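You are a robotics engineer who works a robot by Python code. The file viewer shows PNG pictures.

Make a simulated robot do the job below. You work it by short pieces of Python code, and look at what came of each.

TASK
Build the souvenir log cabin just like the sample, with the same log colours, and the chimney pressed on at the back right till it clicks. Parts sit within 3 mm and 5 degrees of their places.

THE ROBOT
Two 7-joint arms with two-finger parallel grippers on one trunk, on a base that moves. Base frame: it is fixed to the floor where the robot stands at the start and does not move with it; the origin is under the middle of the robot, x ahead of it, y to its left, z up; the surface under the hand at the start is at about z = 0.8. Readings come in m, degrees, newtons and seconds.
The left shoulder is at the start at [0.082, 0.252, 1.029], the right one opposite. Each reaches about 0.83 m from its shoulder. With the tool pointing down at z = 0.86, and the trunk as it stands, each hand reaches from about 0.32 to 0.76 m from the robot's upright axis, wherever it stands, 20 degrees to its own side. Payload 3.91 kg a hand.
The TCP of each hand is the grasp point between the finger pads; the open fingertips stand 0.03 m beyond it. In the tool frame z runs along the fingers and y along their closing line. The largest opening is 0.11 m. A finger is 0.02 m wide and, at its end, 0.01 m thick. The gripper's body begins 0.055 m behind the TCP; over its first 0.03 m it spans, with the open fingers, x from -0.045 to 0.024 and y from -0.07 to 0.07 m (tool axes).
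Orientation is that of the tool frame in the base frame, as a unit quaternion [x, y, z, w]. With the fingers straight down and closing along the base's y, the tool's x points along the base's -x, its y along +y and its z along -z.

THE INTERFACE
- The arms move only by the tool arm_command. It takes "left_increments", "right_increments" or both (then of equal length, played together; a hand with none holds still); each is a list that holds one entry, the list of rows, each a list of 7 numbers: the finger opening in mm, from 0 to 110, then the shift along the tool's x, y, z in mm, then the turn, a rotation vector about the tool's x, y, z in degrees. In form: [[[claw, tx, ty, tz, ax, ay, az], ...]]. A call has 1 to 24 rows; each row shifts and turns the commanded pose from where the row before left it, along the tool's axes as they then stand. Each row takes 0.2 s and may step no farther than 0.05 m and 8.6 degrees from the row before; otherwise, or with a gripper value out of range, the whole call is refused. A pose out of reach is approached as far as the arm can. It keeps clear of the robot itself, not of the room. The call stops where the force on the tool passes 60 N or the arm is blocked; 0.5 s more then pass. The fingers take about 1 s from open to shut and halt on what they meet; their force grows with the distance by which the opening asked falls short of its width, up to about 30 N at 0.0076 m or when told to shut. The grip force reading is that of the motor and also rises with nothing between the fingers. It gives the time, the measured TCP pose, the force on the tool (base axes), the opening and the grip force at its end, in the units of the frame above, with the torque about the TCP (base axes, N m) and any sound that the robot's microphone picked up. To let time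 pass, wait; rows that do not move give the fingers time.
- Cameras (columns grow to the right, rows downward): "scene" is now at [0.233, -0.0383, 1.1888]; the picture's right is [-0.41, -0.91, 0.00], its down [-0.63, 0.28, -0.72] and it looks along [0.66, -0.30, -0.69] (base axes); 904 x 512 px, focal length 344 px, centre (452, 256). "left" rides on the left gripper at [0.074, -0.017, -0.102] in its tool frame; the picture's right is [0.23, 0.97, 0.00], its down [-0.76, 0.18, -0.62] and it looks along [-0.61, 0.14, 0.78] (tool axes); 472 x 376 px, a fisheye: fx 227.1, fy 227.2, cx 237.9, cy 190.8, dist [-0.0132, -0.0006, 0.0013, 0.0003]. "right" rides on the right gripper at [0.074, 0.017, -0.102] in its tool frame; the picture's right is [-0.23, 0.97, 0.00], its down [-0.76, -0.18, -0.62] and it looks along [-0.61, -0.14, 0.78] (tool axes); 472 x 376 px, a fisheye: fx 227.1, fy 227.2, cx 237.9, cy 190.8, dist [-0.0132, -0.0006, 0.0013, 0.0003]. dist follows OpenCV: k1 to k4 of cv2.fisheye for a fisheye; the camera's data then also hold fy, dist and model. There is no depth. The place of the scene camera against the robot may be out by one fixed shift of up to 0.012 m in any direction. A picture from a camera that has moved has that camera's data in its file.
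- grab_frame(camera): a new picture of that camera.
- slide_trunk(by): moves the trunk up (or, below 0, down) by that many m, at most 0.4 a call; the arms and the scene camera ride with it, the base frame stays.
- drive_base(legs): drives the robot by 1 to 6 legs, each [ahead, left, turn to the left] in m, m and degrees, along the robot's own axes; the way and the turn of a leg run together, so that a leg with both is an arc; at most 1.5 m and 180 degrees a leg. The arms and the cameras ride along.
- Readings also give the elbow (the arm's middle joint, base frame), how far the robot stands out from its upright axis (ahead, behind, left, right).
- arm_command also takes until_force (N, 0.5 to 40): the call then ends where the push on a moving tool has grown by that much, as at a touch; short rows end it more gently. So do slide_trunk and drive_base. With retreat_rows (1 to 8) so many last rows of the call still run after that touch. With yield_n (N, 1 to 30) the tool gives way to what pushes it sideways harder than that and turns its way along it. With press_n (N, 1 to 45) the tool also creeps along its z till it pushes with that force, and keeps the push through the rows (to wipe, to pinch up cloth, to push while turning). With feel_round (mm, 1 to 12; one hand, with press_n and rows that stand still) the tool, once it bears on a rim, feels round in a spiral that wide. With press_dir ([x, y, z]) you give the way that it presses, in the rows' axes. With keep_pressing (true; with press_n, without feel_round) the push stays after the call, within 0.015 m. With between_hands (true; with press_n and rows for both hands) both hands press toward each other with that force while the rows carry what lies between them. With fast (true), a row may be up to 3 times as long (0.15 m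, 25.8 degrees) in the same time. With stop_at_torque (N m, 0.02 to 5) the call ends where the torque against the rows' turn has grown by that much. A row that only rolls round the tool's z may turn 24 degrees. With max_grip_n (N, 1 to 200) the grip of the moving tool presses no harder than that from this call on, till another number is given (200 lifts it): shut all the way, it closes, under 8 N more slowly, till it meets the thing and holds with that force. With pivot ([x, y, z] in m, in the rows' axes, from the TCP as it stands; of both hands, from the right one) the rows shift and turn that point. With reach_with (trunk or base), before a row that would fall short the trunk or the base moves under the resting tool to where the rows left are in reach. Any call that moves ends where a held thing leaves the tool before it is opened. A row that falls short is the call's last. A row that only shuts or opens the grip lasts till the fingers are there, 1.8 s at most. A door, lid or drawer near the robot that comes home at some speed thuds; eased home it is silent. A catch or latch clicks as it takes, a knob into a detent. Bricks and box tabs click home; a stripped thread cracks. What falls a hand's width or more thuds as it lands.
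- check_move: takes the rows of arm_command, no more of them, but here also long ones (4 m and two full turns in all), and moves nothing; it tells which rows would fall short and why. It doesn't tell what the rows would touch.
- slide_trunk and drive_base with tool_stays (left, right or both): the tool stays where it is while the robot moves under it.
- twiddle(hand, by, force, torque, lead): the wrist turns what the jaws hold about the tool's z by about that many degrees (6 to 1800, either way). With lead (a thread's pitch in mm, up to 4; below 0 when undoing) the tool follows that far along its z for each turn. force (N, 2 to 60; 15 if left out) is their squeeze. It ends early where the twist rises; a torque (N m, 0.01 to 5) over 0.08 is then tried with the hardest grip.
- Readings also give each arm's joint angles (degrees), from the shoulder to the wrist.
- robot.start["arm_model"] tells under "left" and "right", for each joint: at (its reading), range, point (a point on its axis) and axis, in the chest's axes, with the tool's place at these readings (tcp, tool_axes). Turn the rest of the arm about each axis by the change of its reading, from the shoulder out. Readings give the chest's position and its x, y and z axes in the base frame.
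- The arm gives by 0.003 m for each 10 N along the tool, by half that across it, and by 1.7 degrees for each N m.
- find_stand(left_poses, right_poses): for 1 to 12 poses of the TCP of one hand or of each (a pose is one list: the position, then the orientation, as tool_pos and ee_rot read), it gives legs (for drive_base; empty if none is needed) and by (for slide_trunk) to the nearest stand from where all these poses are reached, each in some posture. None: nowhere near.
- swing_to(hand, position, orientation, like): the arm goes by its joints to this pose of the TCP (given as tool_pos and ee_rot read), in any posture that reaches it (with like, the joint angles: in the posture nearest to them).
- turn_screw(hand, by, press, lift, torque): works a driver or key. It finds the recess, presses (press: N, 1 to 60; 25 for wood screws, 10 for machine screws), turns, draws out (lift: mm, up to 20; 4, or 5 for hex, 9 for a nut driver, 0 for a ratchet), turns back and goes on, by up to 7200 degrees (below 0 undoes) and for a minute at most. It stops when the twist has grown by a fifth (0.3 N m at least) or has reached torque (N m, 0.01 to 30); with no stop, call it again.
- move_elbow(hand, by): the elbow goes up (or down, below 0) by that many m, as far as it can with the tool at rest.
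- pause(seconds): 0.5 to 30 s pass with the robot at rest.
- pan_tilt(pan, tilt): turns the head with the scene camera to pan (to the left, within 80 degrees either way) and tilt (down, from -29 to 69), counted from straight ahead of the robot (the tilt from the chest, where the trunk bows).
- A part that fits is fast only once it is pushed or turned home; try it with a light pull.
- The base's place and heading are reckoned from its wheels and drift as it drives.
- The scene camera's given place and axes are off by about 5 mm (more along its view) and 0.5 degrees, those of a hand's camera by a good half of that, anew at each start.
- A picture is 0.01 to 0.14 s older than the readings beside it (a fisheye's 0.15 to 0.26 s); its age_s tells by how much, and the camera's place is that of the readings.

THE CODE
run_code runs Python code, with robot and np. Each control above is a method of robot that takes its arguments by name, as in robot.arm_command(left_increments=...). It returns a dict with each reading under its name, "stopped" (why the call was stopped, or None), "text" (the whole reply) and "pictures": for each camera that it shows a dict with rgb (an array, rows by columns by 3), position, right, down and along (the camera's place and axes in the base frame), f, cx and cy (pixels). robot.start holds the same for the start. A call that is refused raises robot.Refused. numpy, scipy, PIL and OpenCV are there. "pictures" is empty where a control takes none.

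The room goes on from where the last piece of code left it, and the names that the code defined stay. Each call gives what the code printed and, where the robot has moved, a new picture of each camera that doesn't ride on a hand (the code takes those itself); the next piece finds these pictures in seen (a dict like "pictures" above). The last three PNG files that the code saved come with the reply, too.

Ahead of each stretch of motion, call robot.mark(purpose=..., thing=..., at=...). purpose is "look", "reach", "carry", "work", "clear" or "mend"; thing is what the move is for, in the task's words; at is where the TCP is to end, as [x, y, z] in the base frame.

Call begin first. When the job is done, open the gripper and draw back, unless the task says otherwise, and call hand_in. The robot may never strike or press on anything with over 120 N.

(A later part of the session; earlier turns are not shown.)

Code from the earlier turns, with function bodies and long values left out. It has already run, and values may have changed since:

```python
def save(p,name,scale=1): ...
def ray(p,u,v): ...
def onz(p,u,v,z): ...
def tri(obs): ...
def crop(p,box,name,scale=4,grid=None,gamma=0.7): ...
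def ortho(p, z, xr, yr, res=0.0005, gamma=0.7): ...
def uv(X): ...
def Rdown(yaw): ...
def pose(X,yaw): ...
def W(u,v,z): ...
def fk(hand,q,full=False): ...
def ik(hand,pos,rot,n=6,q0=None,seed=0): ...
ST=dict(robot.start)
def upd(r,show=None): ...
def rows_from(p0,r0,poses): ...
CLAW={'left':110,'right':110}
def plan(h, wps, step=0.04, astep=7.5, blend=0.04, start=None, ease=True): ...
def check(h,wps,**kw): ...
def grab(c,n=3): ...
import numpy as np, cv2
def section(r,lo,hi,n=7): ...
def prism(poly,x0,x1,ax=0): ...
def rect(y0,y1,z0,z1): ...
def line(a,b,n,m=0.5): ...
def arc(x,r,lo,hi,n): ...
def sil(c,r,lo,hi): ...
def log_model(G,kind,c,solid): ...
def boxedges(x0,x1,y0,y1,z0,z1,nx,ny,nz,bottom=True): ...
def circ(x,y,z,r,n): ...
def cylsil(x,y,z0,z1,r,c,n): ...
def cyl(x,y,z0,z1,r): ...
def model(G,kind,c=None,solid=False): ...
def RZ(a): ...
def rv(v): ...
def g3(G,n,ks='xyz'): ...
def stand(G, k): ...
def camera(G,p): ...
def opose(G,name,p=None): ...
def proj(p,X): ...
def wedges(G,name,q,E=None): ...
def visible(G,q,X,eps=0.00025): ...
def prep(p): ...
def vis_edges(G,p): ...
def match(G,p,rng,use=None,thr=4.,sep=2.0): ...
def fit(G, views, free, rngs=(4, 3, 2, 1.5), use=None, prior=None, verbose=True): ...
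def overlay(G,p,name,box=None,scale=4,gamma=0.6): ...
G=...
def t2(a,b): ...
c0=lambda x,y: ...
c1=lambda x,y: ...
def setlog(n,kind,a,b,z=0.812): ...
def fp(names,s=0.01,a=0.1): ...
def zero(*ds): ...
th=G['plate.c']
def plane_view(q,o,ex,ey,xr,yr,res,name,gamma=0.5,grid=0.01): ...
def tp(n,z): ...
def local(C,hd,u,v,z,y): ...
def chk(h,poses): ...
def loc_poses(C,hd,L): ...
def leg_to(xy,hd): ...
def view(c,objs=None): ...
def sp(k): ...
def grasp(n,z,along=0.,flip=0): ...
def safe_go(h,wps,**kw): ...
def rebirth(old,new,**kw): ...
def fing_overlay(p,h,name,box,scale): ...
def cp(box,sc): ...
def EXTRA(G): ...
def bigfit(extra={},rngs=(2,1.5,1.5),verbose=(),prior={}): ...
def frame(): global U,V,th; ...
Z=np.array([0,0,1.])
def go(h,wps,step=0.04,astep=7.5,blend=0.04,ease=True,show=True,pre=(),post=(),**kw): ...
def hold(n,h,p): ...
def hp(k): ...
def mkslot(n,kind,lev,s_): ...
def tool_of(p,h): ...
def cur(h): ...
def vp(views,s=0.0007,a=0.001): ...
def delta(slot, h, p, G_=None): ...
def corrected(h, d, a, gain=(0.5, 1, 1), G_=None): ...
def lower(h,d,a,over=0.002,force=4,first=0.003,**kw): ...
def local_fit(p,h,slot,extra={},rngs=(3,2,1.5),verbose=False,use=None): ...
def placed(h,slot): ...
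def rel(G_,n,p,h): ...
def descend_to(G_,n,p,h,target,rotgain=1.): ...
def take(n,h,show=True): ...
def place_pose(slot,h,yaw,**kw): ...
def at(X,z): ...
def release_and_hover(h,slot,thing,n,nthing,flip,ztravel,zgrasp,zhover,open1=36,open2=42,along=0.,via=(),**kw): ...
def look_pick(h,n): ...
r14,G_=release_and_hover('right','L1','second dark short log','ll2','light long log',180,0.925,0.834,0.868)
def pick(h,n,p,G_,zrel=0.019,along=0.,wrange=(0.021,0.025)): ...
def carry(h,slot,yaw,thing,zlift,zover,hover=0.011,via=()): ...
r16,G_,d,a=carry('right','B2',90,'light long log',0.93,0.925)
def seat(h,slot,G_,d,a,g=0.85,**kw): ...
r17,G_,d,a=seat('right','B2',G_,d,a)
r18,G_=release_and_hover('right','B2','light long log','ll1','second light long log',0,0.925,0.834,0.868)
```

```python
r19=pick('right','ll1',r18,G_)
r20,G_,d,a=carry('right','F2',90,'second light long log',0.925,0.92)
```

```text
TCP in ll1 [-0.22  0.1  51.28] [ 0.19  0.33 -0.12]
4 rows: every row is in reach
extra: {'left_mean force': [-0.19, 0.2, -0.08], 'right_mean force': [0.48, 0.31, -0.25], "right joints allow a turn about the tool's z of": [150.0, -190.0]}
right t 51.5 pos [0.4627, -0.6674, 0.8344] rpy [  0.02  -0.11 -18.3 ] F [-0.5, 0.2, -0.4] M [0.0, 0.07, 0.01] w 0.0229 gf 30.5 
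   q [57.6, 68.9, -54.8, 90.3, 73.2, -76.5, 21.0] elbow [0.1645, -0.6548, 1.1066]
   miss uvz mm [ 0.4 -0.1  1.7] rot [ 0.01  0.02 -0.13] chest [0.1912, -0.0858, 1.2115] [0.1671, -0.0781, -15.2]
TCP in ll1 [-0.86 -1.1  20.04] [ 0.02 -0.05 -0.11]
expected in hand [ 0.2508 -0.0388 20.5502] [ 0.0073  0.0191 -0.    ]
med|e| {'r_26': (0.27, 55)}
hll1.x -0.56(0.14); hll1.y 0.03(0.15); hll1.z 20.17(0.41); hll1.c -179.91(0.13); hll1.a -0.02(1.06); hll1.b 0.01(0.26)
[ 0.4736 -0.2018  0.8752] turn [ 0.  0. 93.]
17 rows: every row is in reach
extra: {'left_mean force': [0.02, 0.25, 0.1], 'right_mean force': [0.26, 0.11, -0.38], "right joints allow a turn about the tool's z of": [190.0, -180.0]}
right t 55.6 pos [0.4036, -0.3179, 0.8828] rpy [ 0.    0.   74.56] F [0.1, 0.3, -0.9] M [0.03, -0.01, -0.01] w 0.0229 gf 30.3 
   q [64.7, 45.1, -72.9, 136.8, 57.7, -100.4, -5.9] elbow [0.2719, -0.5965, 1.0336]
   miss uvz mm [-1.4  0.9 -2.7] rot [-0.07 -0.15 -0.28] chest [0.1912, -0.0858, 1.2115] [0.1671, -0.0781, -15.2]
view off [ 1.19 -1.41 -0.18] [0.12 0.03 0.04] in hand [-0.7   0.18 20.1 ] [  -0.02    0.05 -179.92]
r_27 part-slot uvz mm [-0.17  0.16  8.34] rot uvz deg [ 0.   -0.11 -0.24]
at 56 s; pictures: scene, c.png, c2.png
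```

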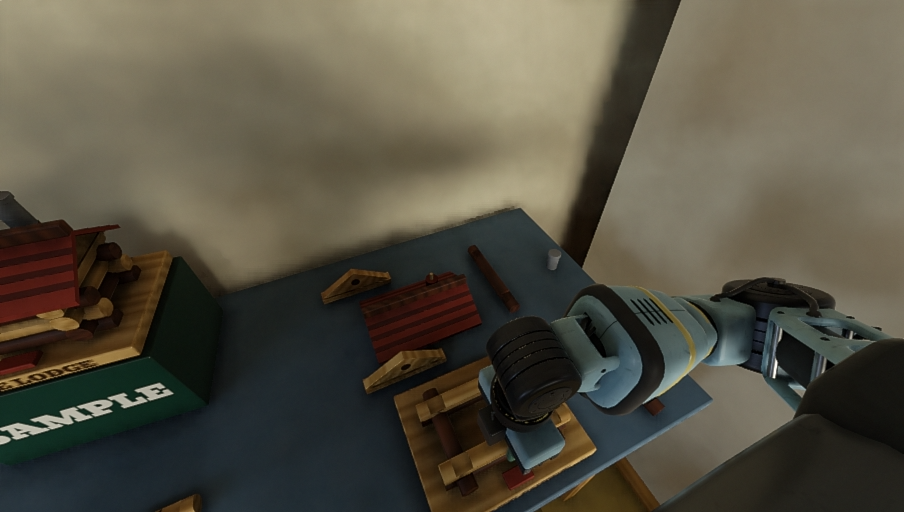

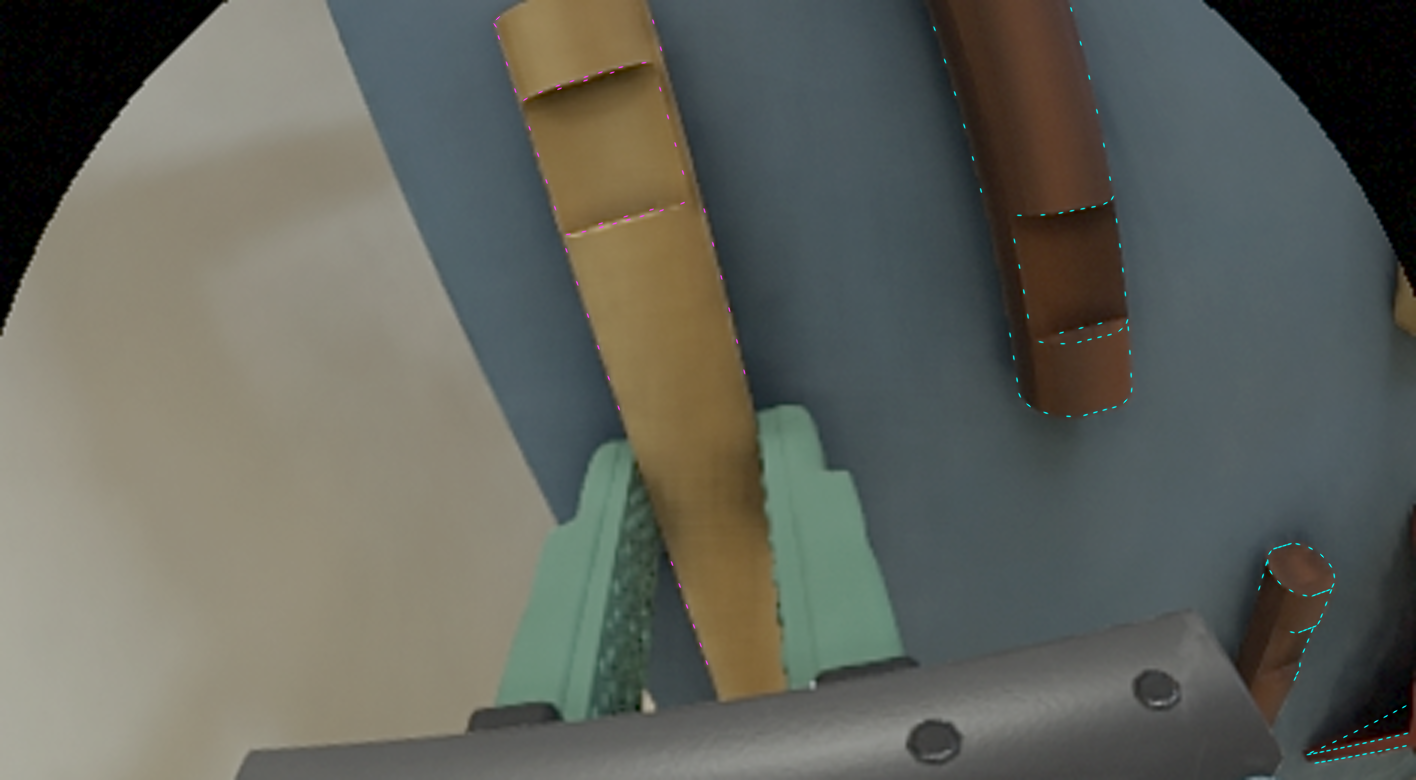

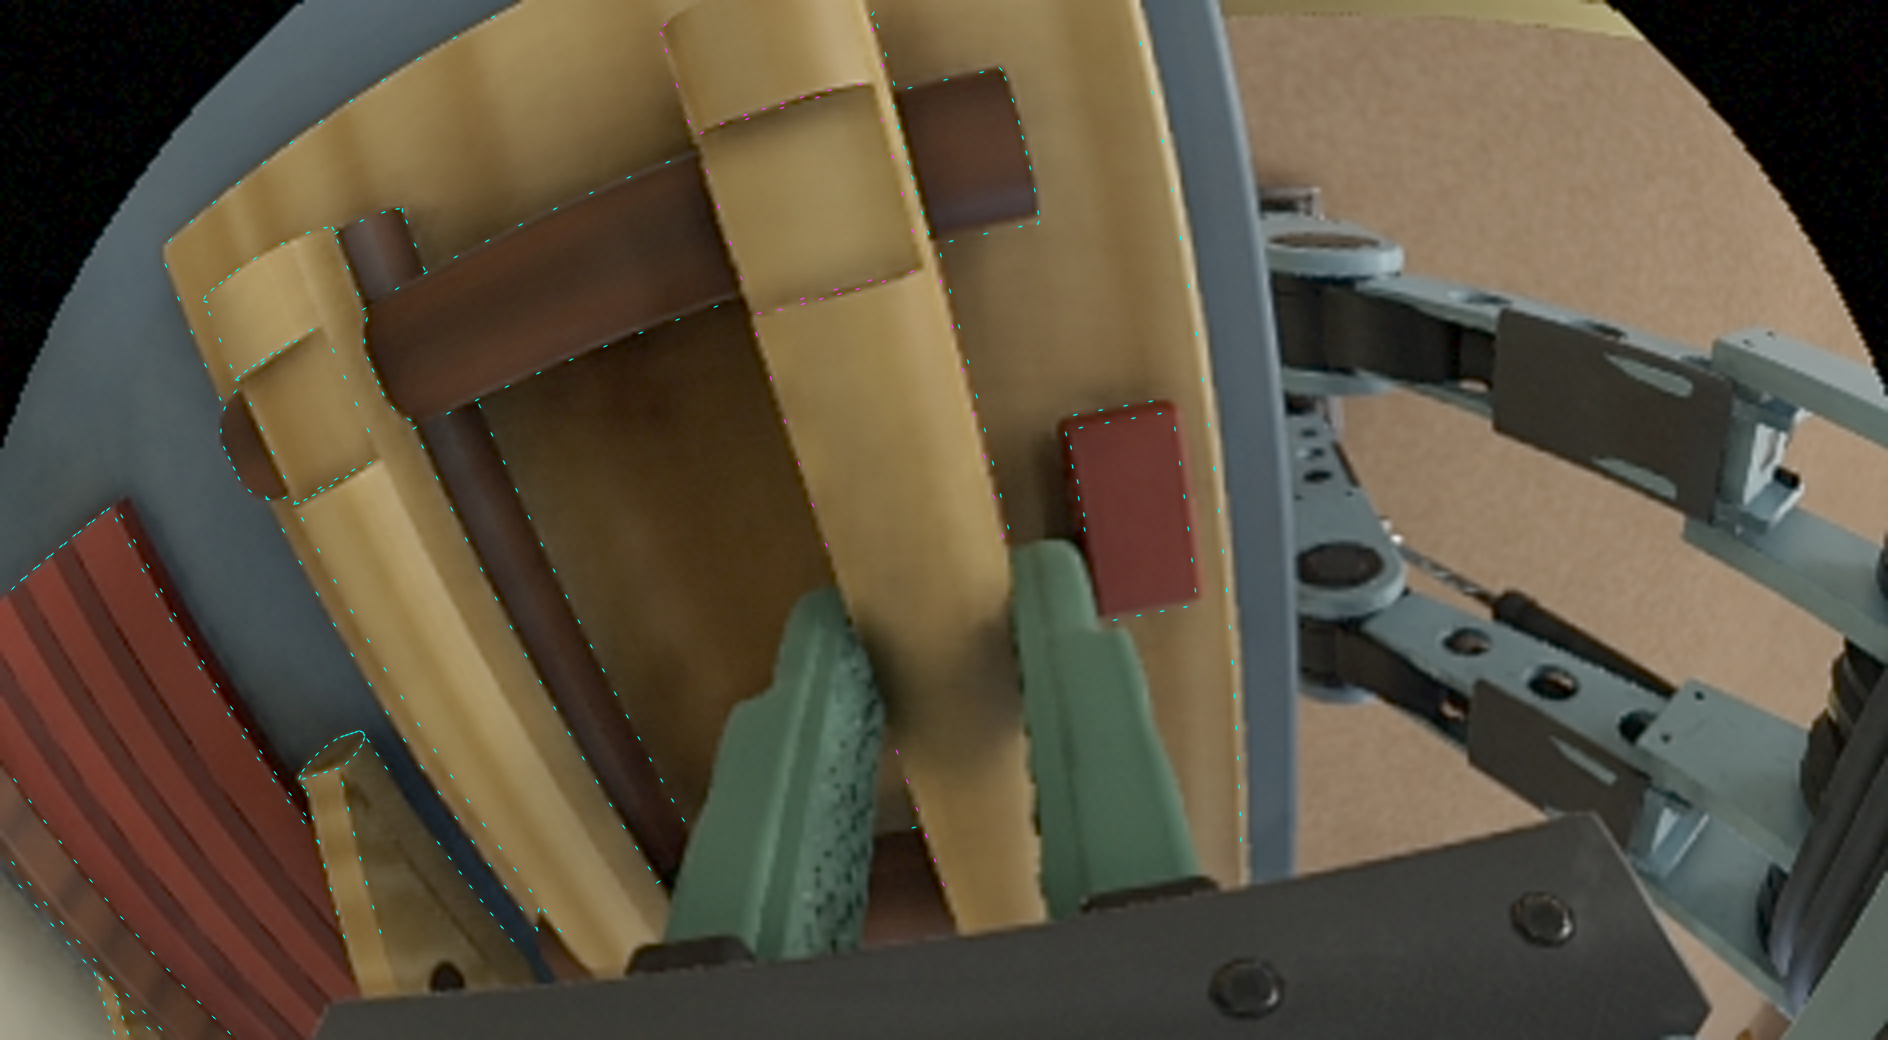

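```python
r21,G_,d,a=seat('right','F2',G_,d,a)
for slot in ('L3','R3'):
    chk('left',[grasp('ls1',0.88),grasp('ls1',0.835),grasp('ls1',0.92),grasp(slot,0.94),grasp(slot,0.885),grasp(slot,0.94),grasp('ls2',0.9),grasp('ls2',0.835)])
```

```text
STOPPED: stopped in row 5 (right hand): the force on the tool changed by as much as was asked; the commanded pose now lies on the row's line, as far along as the tool got
extra: {"right joints allow a turn about the tool's z of": [190.0, -180.0], 'stopped in row 5 (right hand)': "the force on the tool changed by as much as was asked; the commanded pose now lies on the row's line, as far along as the tool got"}
right t 57.2 pos [0.4041, -0.3171, 0.8762] rpy [ 0.    0.   75.14] F [-0.3, -0.8, 0.1] M [0.02, -0.03, 0.03] w 0.0229 gf 30.2 
   q [64.0, 45.2, -73.6, 136.1, 56.4, -99.3, -6.9] elbow [0.2699, -0.5907, 1.0335]
   miss uvz mm [ 0.3 -1.4  1.6] rot [0.15 0.02 0.4 ] chest [0.1912, -0.0858, 1.2115] [0.1671, -0.0781, -15.2]
view off [0.64 0.08 0.7 ] [ 0.12 -0.02 -0.04] in hand [-0.7   0.15 20.09] [  -0.02    0.05 -179.93]
r_28 part-slot uvz mm [-0.45  0.02  0.52] rot uvz deg [ 0.17 -0.06  0.23]
left hand would fall short: row 4, 5, 6 (row 4: the arm would meet the other arm; short by 0.02 m and 4.0 degrees; another posture of the arm reaches the last pose; with reach_with the robot looks for a place from which the rows are in reach)
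left hand would fall short: row 4, 5, 6, 7 (row 4: the arm would meet the other arm; short by 0.162 m and 26.0 degrees; another posture of the arm reaches the last pose; with reach_with the robot looks for a place from which the rows are in reach)
at 57 s; pictures: scene, c2.png
```

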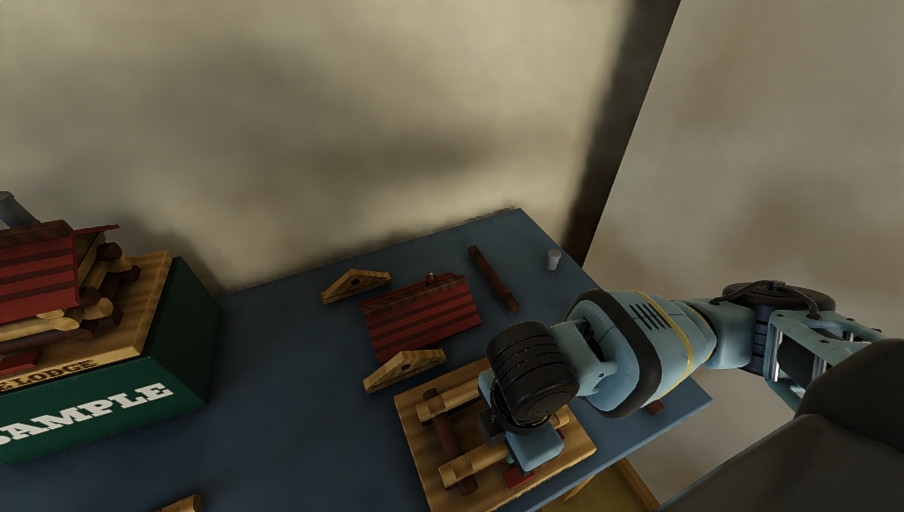

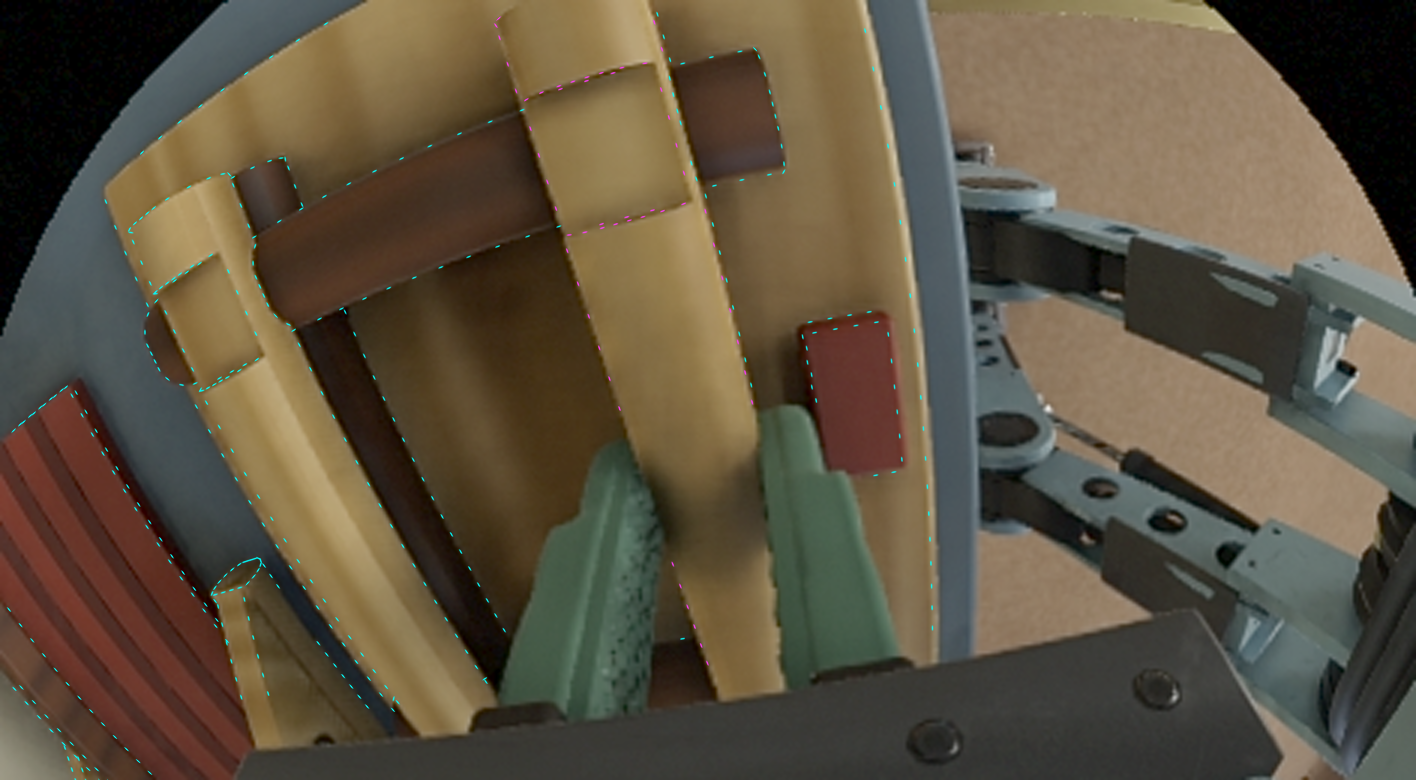

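```python
qa=camera(G,r16); qb=camera(G,r20)
for a_,b_ in (((1640,309),(1502,309)),((1630,425),(1492,422)),((1842,514),(1712,521)),((1862,383),(1731,380)),((1596,657),(1477,678)),((1583,727),(1441,762)),((1797,637),(1697,682)),((1770,700),(1654,738))):
    X,e=tri([(qa,a_[0]/4-.5,a_[1]/4-.5),(qb,b_[0]/4-.5,b_[1]/4-.5)]); print(uv(X),np.round(e,1))
print('axis',uv(np.array([0.1671,-0.0781,0])),'table edge',uv(onz(qb,1243/4,450/4,G['zt'])),uv(onz(qb,1250/4,700/4,G['zt'])),uv(onz(qb,1290/4,450/4,G['zt'])),uv(onz(qb,1297/4,700/4,G['zt'])))
crop(r20,(300,30,472,260),'c.png',5,20,0.6)
```

```text
[ 0.2075 -0.1705  0.5813] [0.4 0.4]
[ 0.2193 -0.1113  0.5904] [1.  1.1]
[ 0.1856 -0.1188  0.7247] [0.1 0.1]
[ 0.1812 -0.1777  0.7207] [0.6 0.7]
[0.2127 0.0493 0.5805] [0.4 0.4]
[0.2753 0.0341 0.6588] [1.1 1.2]
[ 0.1407 -0.016   0.6885] [3.4 3.7]
[0.1748 0.0039 0.7047] [1.7 1.9]
axis [ 0.1816 -0.0321  0.    ] table edge [ 0.4078 -0.1989  0.8039] [ 0.4107 -0.1331  0.8039] [ 0.3972 -0.1973  0.8039] [ 0.3981 -0.1304  0.8039]
at 57 s; pictures: c.png
```

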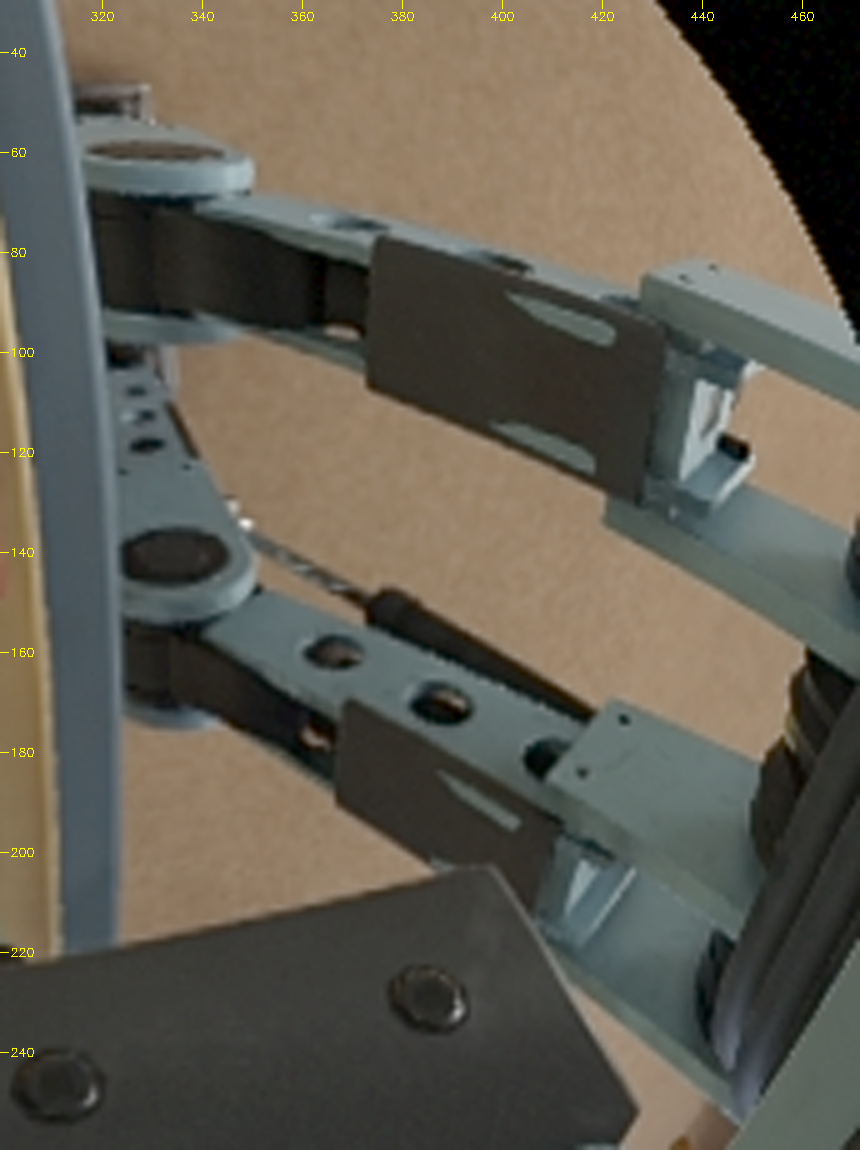

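```python
def plan_n(h,wps,n,step=0.04,astep=8,blend=0.025):
    f=1.
    while True:
        ps=plan(h,wps,step*f,astep*f,blend)
        if len(ps)>=n: return ps
        f*=0.99
def go2(wl,wr,post=2,dry=False,**kw):
    n=max(len(plan('left',wl,0.04,8,0.025)),len(plan('right',wr,0.04,8,0.025))); assert n+post<=24,n
    args={}; tg={}
    for h,w in(('left',wl),('right',wr)):
        ps=plan_n(h,w,n); assert len(ps)==n; ps+=[ps[-1]]*post; args[h+'_increments']=[rows_from(*cur(h),ps)]; tg[h]=ps[-1]
    t=robot.check_move(**args)['text']; print(n,t); assert 'every row is in reach' in t
    if dry: return
    r=upd(robot.arm_command(**args,**kw),'left')
    for h in tg: CLAW[h]=tg[h][2]; print(h,'miss',(uv(cur(h)[0]-tg[h][0])*1000).round(1),ST[h+'_joint angles'],uv(np.array(ST[h+'_elbow'])))
    return r
p0,q0_=cur('right'); Xr,Qr=grasp('dl1',0.93); Xl,Ql=grasp('ls1',0.834)
print(np.degrees((Qr*q0_.inv()).as_rotvec()),np.degrees((Ql*cur('left')[1].inv()).as_rotvec()))
wr=[(at(p0,0.93),q0_,36),(at(W(0.53,-0.32,0),0.93),Rdown(np.degrees(th)+47),39),(Xr,Qr,42)]; wl=[(at(Xl,0.905),Ql,42),(at(Xl,0.868),Ql,42)]
CLAW['right']=36; go2(wl,wr,dry=True)
robot.mark(purpose='clear',thing='second light long log',at=at(p0,0.93).tolist())
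go('right',[],pre=[36],show=False); placed('right','F2')
robot.mark(purpose='reach',thing='light short log',at=Xl.tolist())
go2(wl,wr)
l3,G_=look_pick('left','ls1'); r22=view('right'); s8=view('scene')
```

```text
[ -0.0011   0.1215 -86.5072] [ 0.4049  0.0471 25.4885]
14 every row is in reach
extra: {'left_mean force': [0.08, -0.05, 0.35], 'right_mean force': [-0.09, 0.04, 0.35], "right joints allow a turn about the tool's z of": [190.0, -180.0]}
   miss uvz mm [ 0.  -0.1 -0. ] rot [-0.    0.   -0.01] chest [0.1912, -0.0858, 1.2115] [0.1671, -0.0781, -15.2]
14 every row is in reach
extra: {'left_mean force': [0.2, 0.18, -0.21], 'right_mean force': [-0.47, -0.56, -0.02], "left joints allow a turn about the tool's z of": [150.0, -200.0], "right joints allow a turn about the tool's z of": [130.0, -200.0]}
left t 61.3 pos [0.5202, 0.1695, 0.8685] rpy [ 0.02 -0.16 74.73] F [0.3, -0.8, -0.4] M [0.0, 0.05, 0.02] w 0.0419 gf 0.1 
   q [107.5, 79.1, -123.4, 138.0, -117.4, 67.9, -25.6] elbow [0.4423, 0.4371, 1.184]
left miss [-2.2  1.8 -0.9] [107.5, 79.1, -123.4, 138.0, -117.4, 67.9, -25.6] [0.3138 0.5369 1.184 ]
right miss [-0.9  0.6  1.1] [57.9, 86.7, -54.0, 125.6, 79.2, -79.6, 35.2] [ 0.2652 -0.6171  1.1817]
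med|e| {'l_29': (0.19, 203)}
l_29.x 2.47(0.40); l_29.y -1.63(0.38); l_29.z 1.31(0.30); l_29.a -0.04(0.10); l_29.b -0.06(0.10); l_29.c 0.04(0.09); ls1.x 521.30(0.27); ls1.y 167.02(0.27); ls1.c 74.88(0.16)
TCP in ls1 [ 0.99 -0.68 52.87] [ 0.08 -0.01 -0.06]
at 61 s; pictures: scene, c2.png
```

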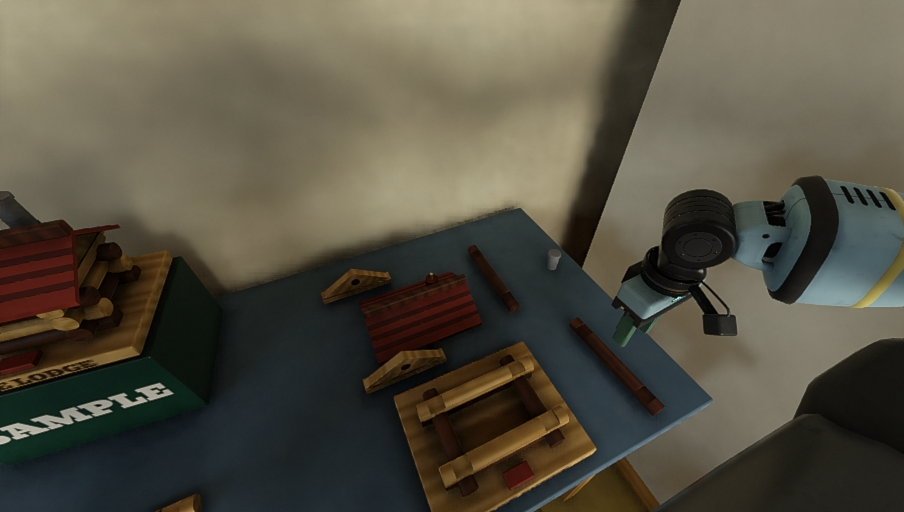

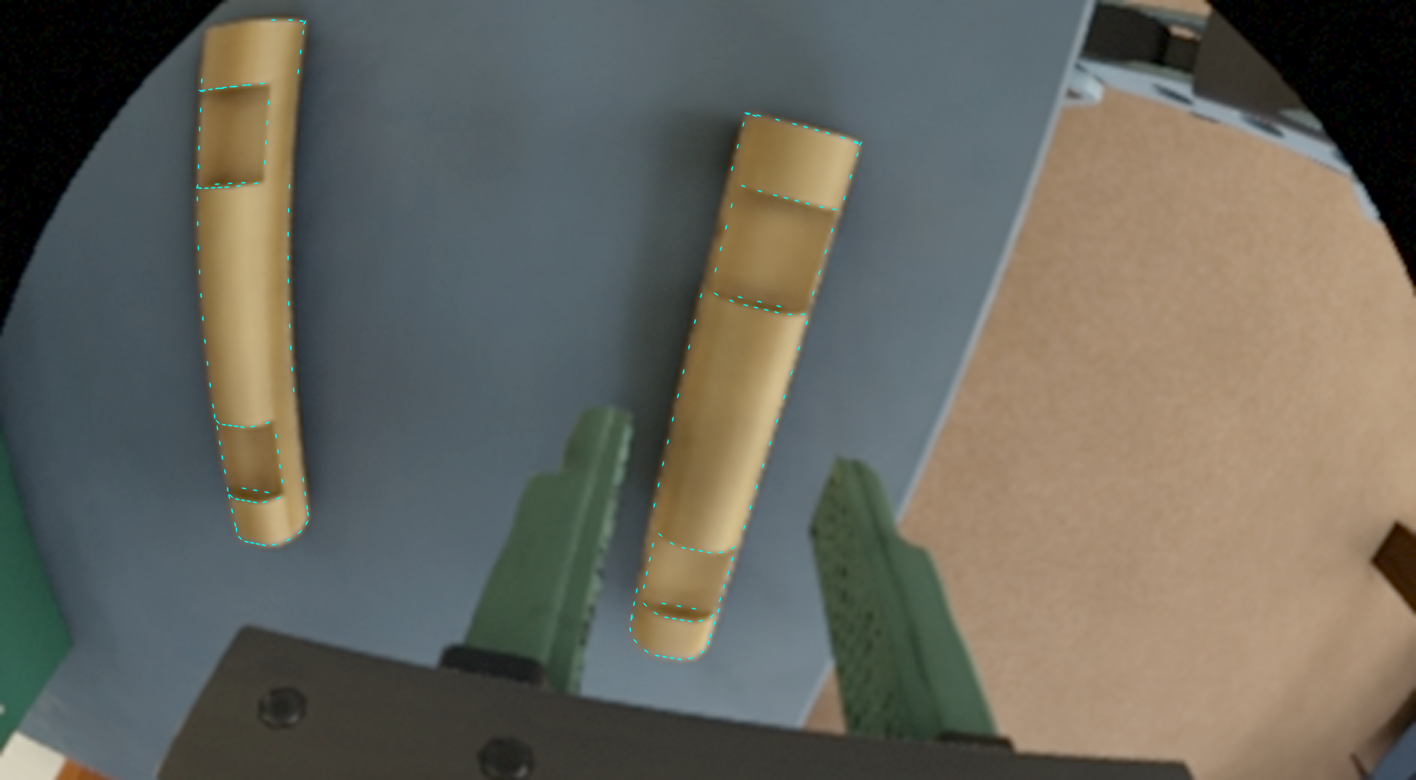

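```python
l4=pick('left','ls1',l3,G_)
chk('left',[grasp('ls1',0.89),grasp('R3',0.935),grasp('R3',0.885)])
l5,G_,d,a=carry('left','L3',0,'light short log',0.89,0.94,hover=0.014)
```

```text
TCP in ls1 [ 0.99 -0.68 52.87] [ 0.08 -0.01 -0.06]
4 rows: every row is in reach
extra: {'left_mean force': [0.3, -0.01, -0.12], 'right_mean force': [-0.34, 0.49, 0.14], "left joints allow a turn about the tool's z of": [150.0, -200.0]}
left t 63.2 pos [0.5196, 0.1687, 0.8354] rpy [ 0.02 -0.16 74.73] F [0.5, 0.3, -0.2] M [0.01, 0.0, -0.01] w 0.0229 gf 30.2 
   q [102.2, 75.8, -124.7, 134.4, -122.4, 63.4, -23.0] elbow [0.4554, 0.4315, 1.1767]
   miss uvz mm [ 0.5 -0.8 -0.8] rot [-0.05  0.08 -0.08] chest [0.1912, -0.0858, 1.2116] [0.1671, -0.0781, -15.2]
TCP in ls1 [ 0.44  3.66 18.82] [ 0.14  0.01 -0.12]
expected in hand [ 0.1131 -2.45   16.9163] [-0.1423 -0.0345 -0.    ]
med|e| {'l_32': (0.19, 67)}
hls1.x 0.08(0.11); hls1.y 0.27(0.15); hls1.z 18.65(0.29); hls1.c -180.01(0.15); hls1.a -0.24(1.04); hls1.b 0.06(0.23)
left hand would fall short: row 2, 3 (row 2: the arm would meet the robot's body; short by 0.057 m and 8.0 degrees; no clear posture reaches the last pose from here; it does with the base -0.071 m ahead and -0.071 to the left; it does with the tool turned by [-15.0, 4.0, 0.0] degrees about the base axes; with reach_with the robot looks for a place from which the rows are in reach)
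[ 0.5184 -0.1318  0.8852] turn [ -0.  -0. -90.]
18 rows: every row is in reach
extra: {'left_mean force': [0.08, 0.23, -0.79], 'right_mean force': [0.23, -0.2, -0.11], "left joints allow a turn about the tool's z of": [90.0, -270.0]}
left t 67.5 pos [0.4719, -0.2611, 0.9001] rpy [ -0.2   -0.26 -14.48] F [0.4, -0.1, -0.2] M [-0.01, -0.02, 0.01] w 0.0229 gf 30.0 
   q [103.5, -3.6, -105.3, 96.9, -97.5, 75.6, -77.2] elbow [0.5781, 0.0154, 1.1666]
   miss uvz mm [ 2.7  2.3 -0.1] rot [-0.14 -0.27  0.58] chest [0.1904, -0.0872, 1.2117] [0.1671, -0.0781, -15.2]
view off [ 2.34 -1.72  1.02] [-0.19  0.11 -0.08] in hand [ 0.08  0.27 18.63] [  -0.24    0.07 -180.  ]
l_33 part-slot uvz mm [ 5.41  0.72 14.75] rot uvz deg [-0.59 -0.2   0.51]
at 68 s; pictures: scene, c.png, c2.png
```

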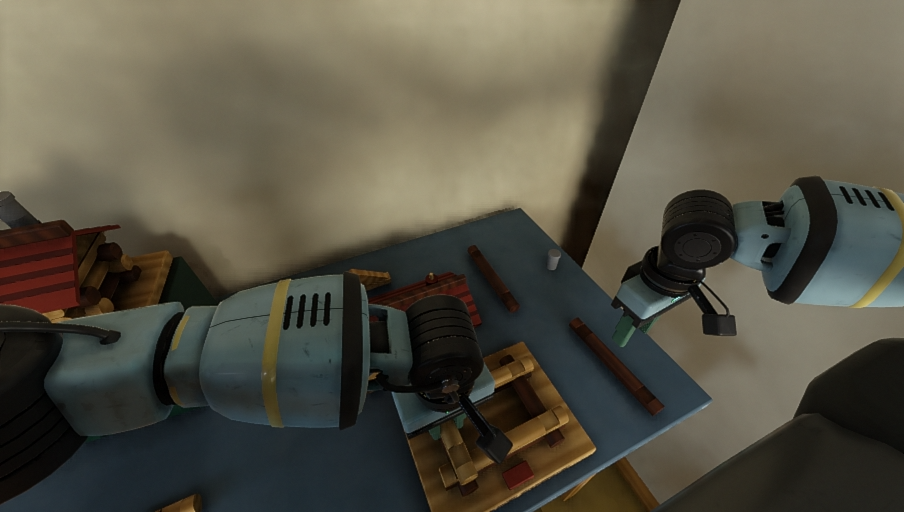

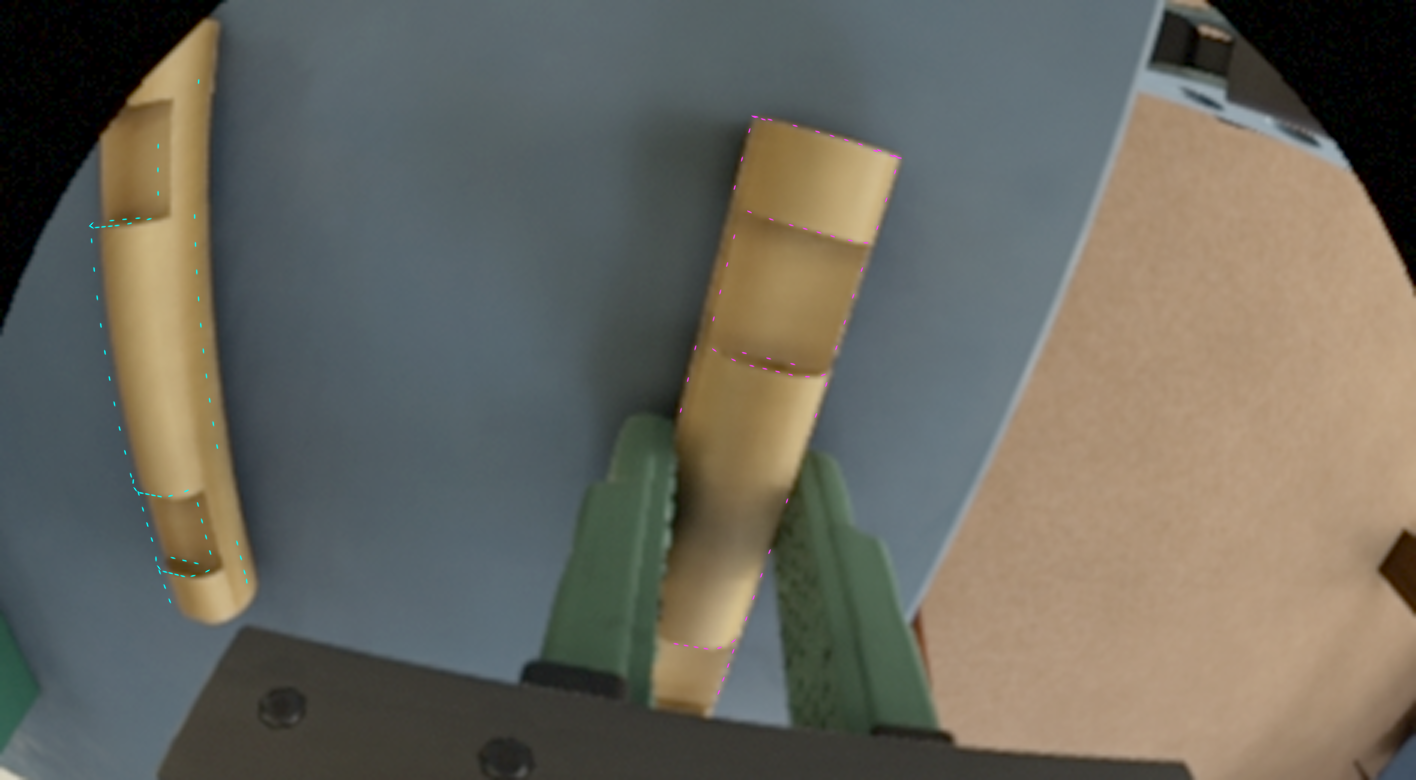

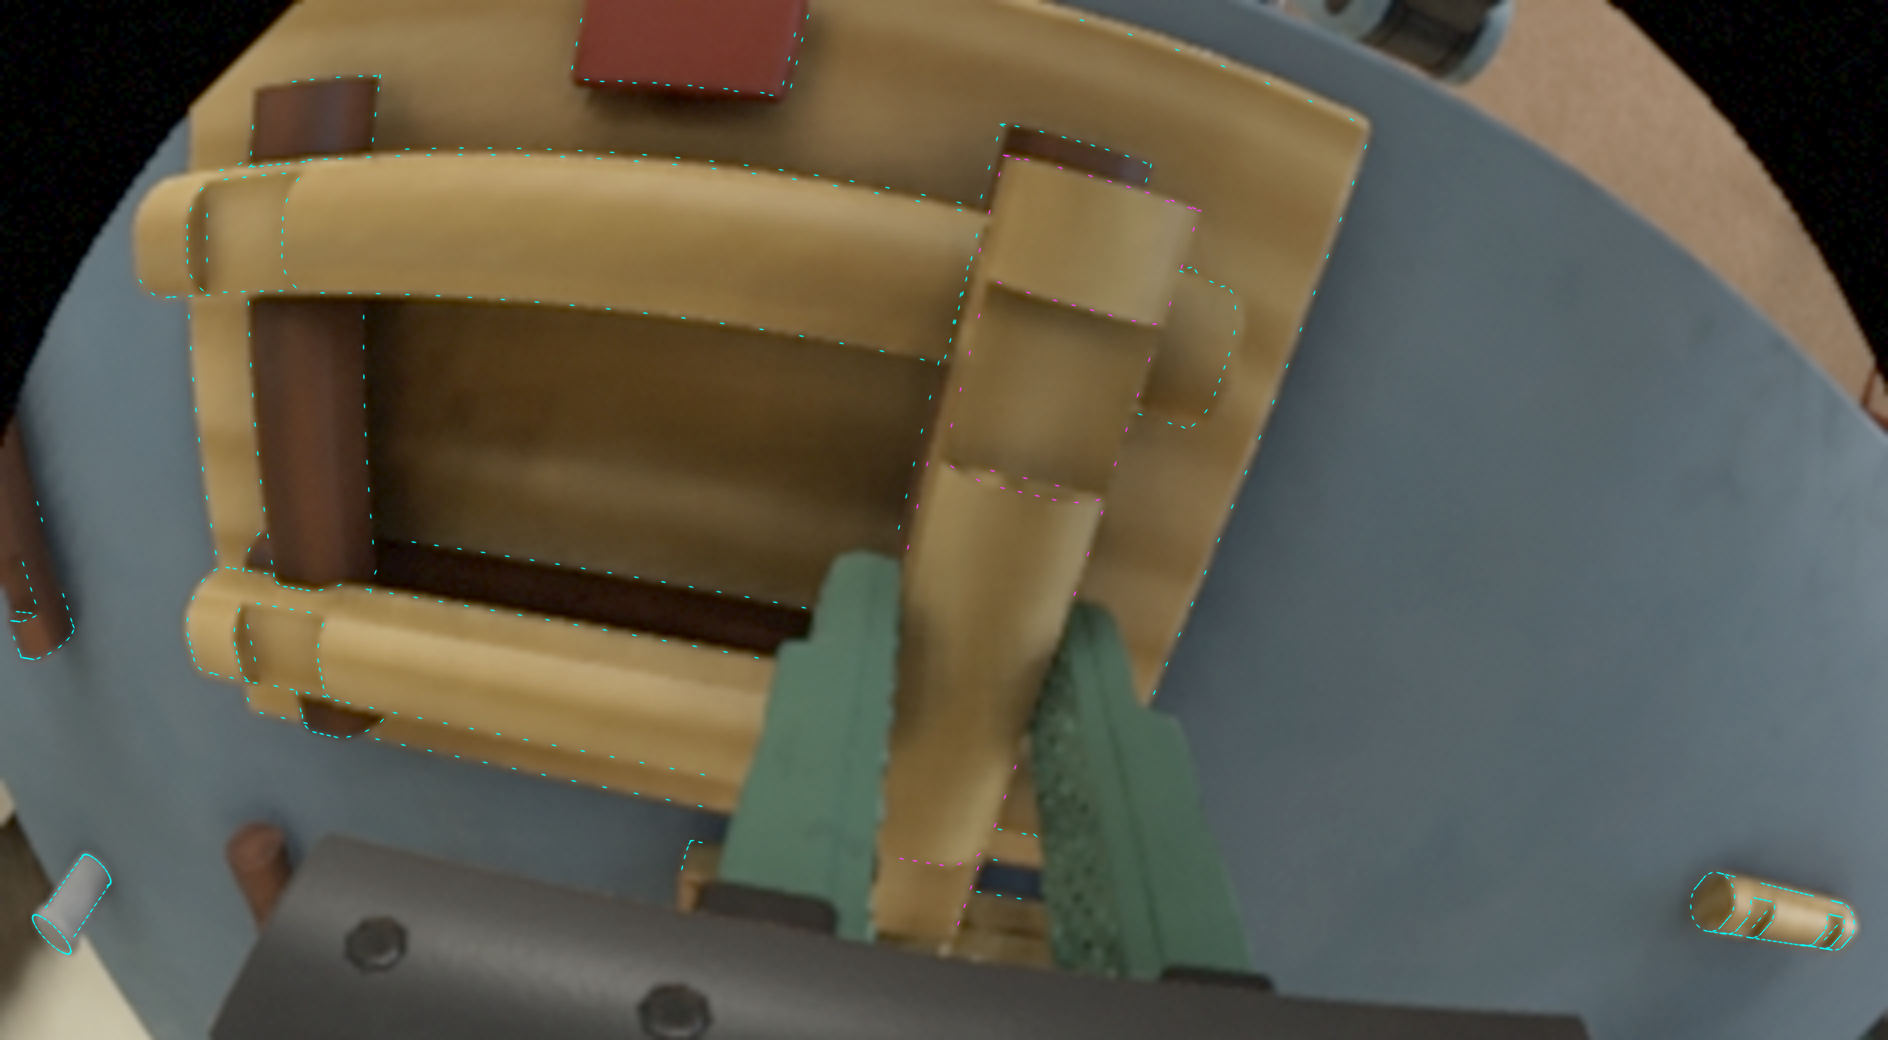

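```python
def nudge(h,slot,G_,d,a,zto=0.0095):
    X,Q=corrected(h,d,a,G_=G_); go(h,[(X-Z*(d[2]-zto),Q,CLAW[h])],step=0.004,ease=False,post=[CLAW[h]]*3)
    p=view(h)
    for q in 'xyzabc': G[p['id']+'.'+q]=G_.get(LASTID[h]+'.'+q,0)
    G_,d,a=local_fit(p,h,slot); overlay(G_,p,'c.png',None,3); return p,G_,d,a
LASTID={'left':l5['id']}
BIAS={'left':np.array([0.0024,-0.0017,0.0011]),'right':np.zeros(3)}
_view=view
def view(c,objs=None):
    p=_view(c,objs)
    if c in BIAS:
        for q,b in zip('xyz',BIAS[c]): G[p['id']+'.'+q]=b
    return p
l6,G_,d,a=nudge('left','L3',G_,d,a)
if np.abs(d[:2]).max()<0.0022: l7,G_,d,a=seat('left','L3',G_,d,a)
```

```text
extra: {'left_mean force': [0.03, 0.13, -0.12], 'right_mean force': [-0.09, -0.45, 0.26], "left joints allow a turn about the tool's z of": [90.0, -270.0]}
left t 68.6 pos [0.4659, -0.2607, 0.8956] rpy [  0.37  -0.18 -14.82] F [0.4, -0.2, -0.5] M [-0.01, -0.02, 0.02] w 0.0229 gf 29.6 
   q [103.2, -4.4, -105.7, 96.7, -97.4, 76.0, -77.1] elbow [0.5787, 0.0116, 1.1669]
   miss uvz mm [ 1.5 -1.3  0.9] rot [ 0.32  0.08 -0.16] chest [0.1903, -0.0872, 1.2117] [0.1671, -0.0781, -15.2]
view off [ 0.99 -0.73  1.57] [-0.11  0.03  0.07] in hand [ 0.05  0.21 18.68] [  -0.24    0.07 -180.01]
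l_34 part-slot uvz mm [ 0.06 -0.3  10.99] rot uvz deg [ 0.12  0.03 -0.02]
STOPPED: stopped in row 5 (left hand): the force on the tool changed by as much as was asked; the commanded pose now lies on the row's line, as far along as the tool got
extra: {"left joints allow a turn about the tool's z of": [90.0, -270.0], 'stopped in row 5 (left hand)': "the force on the tool changed by as much as was asked; the commanded pose now lies on the row's line, as far along as the tool got"}
left t 70.2 pos [0.4653, -0.2604, 0.8861] rpy [  0.37  -0.18 -14.82] F [-1.1, -0.7, -0.3] M [-0.02, 0.05, -0.01] w 0.0229 gf 30.2 
   q [102.3, -4.5, -106.5, 96.2, -98.3, 75.3, -77.1] elbow [0.575, 0.012, 1.1611]
   miss uvz mm [-1.4  0.5  4.2] rot [0.   0.   0.05] chest [0.1903, -0.0872, 1.2117] [0.1671, -0.0781, -15.2]
view off [ 1.41 -1.33  0.68] [-0.07  0.06  0.07] in hand [ 0.06  0.21 18.66] [  -0.24    0.07 -180.  ]
l_35 part-slot uvz mm [-0.89  0.05  1.29] rot uvz deg [0.11 0.05 0.05]
at 70 s; pictures: scene, c.png, c2.png
```

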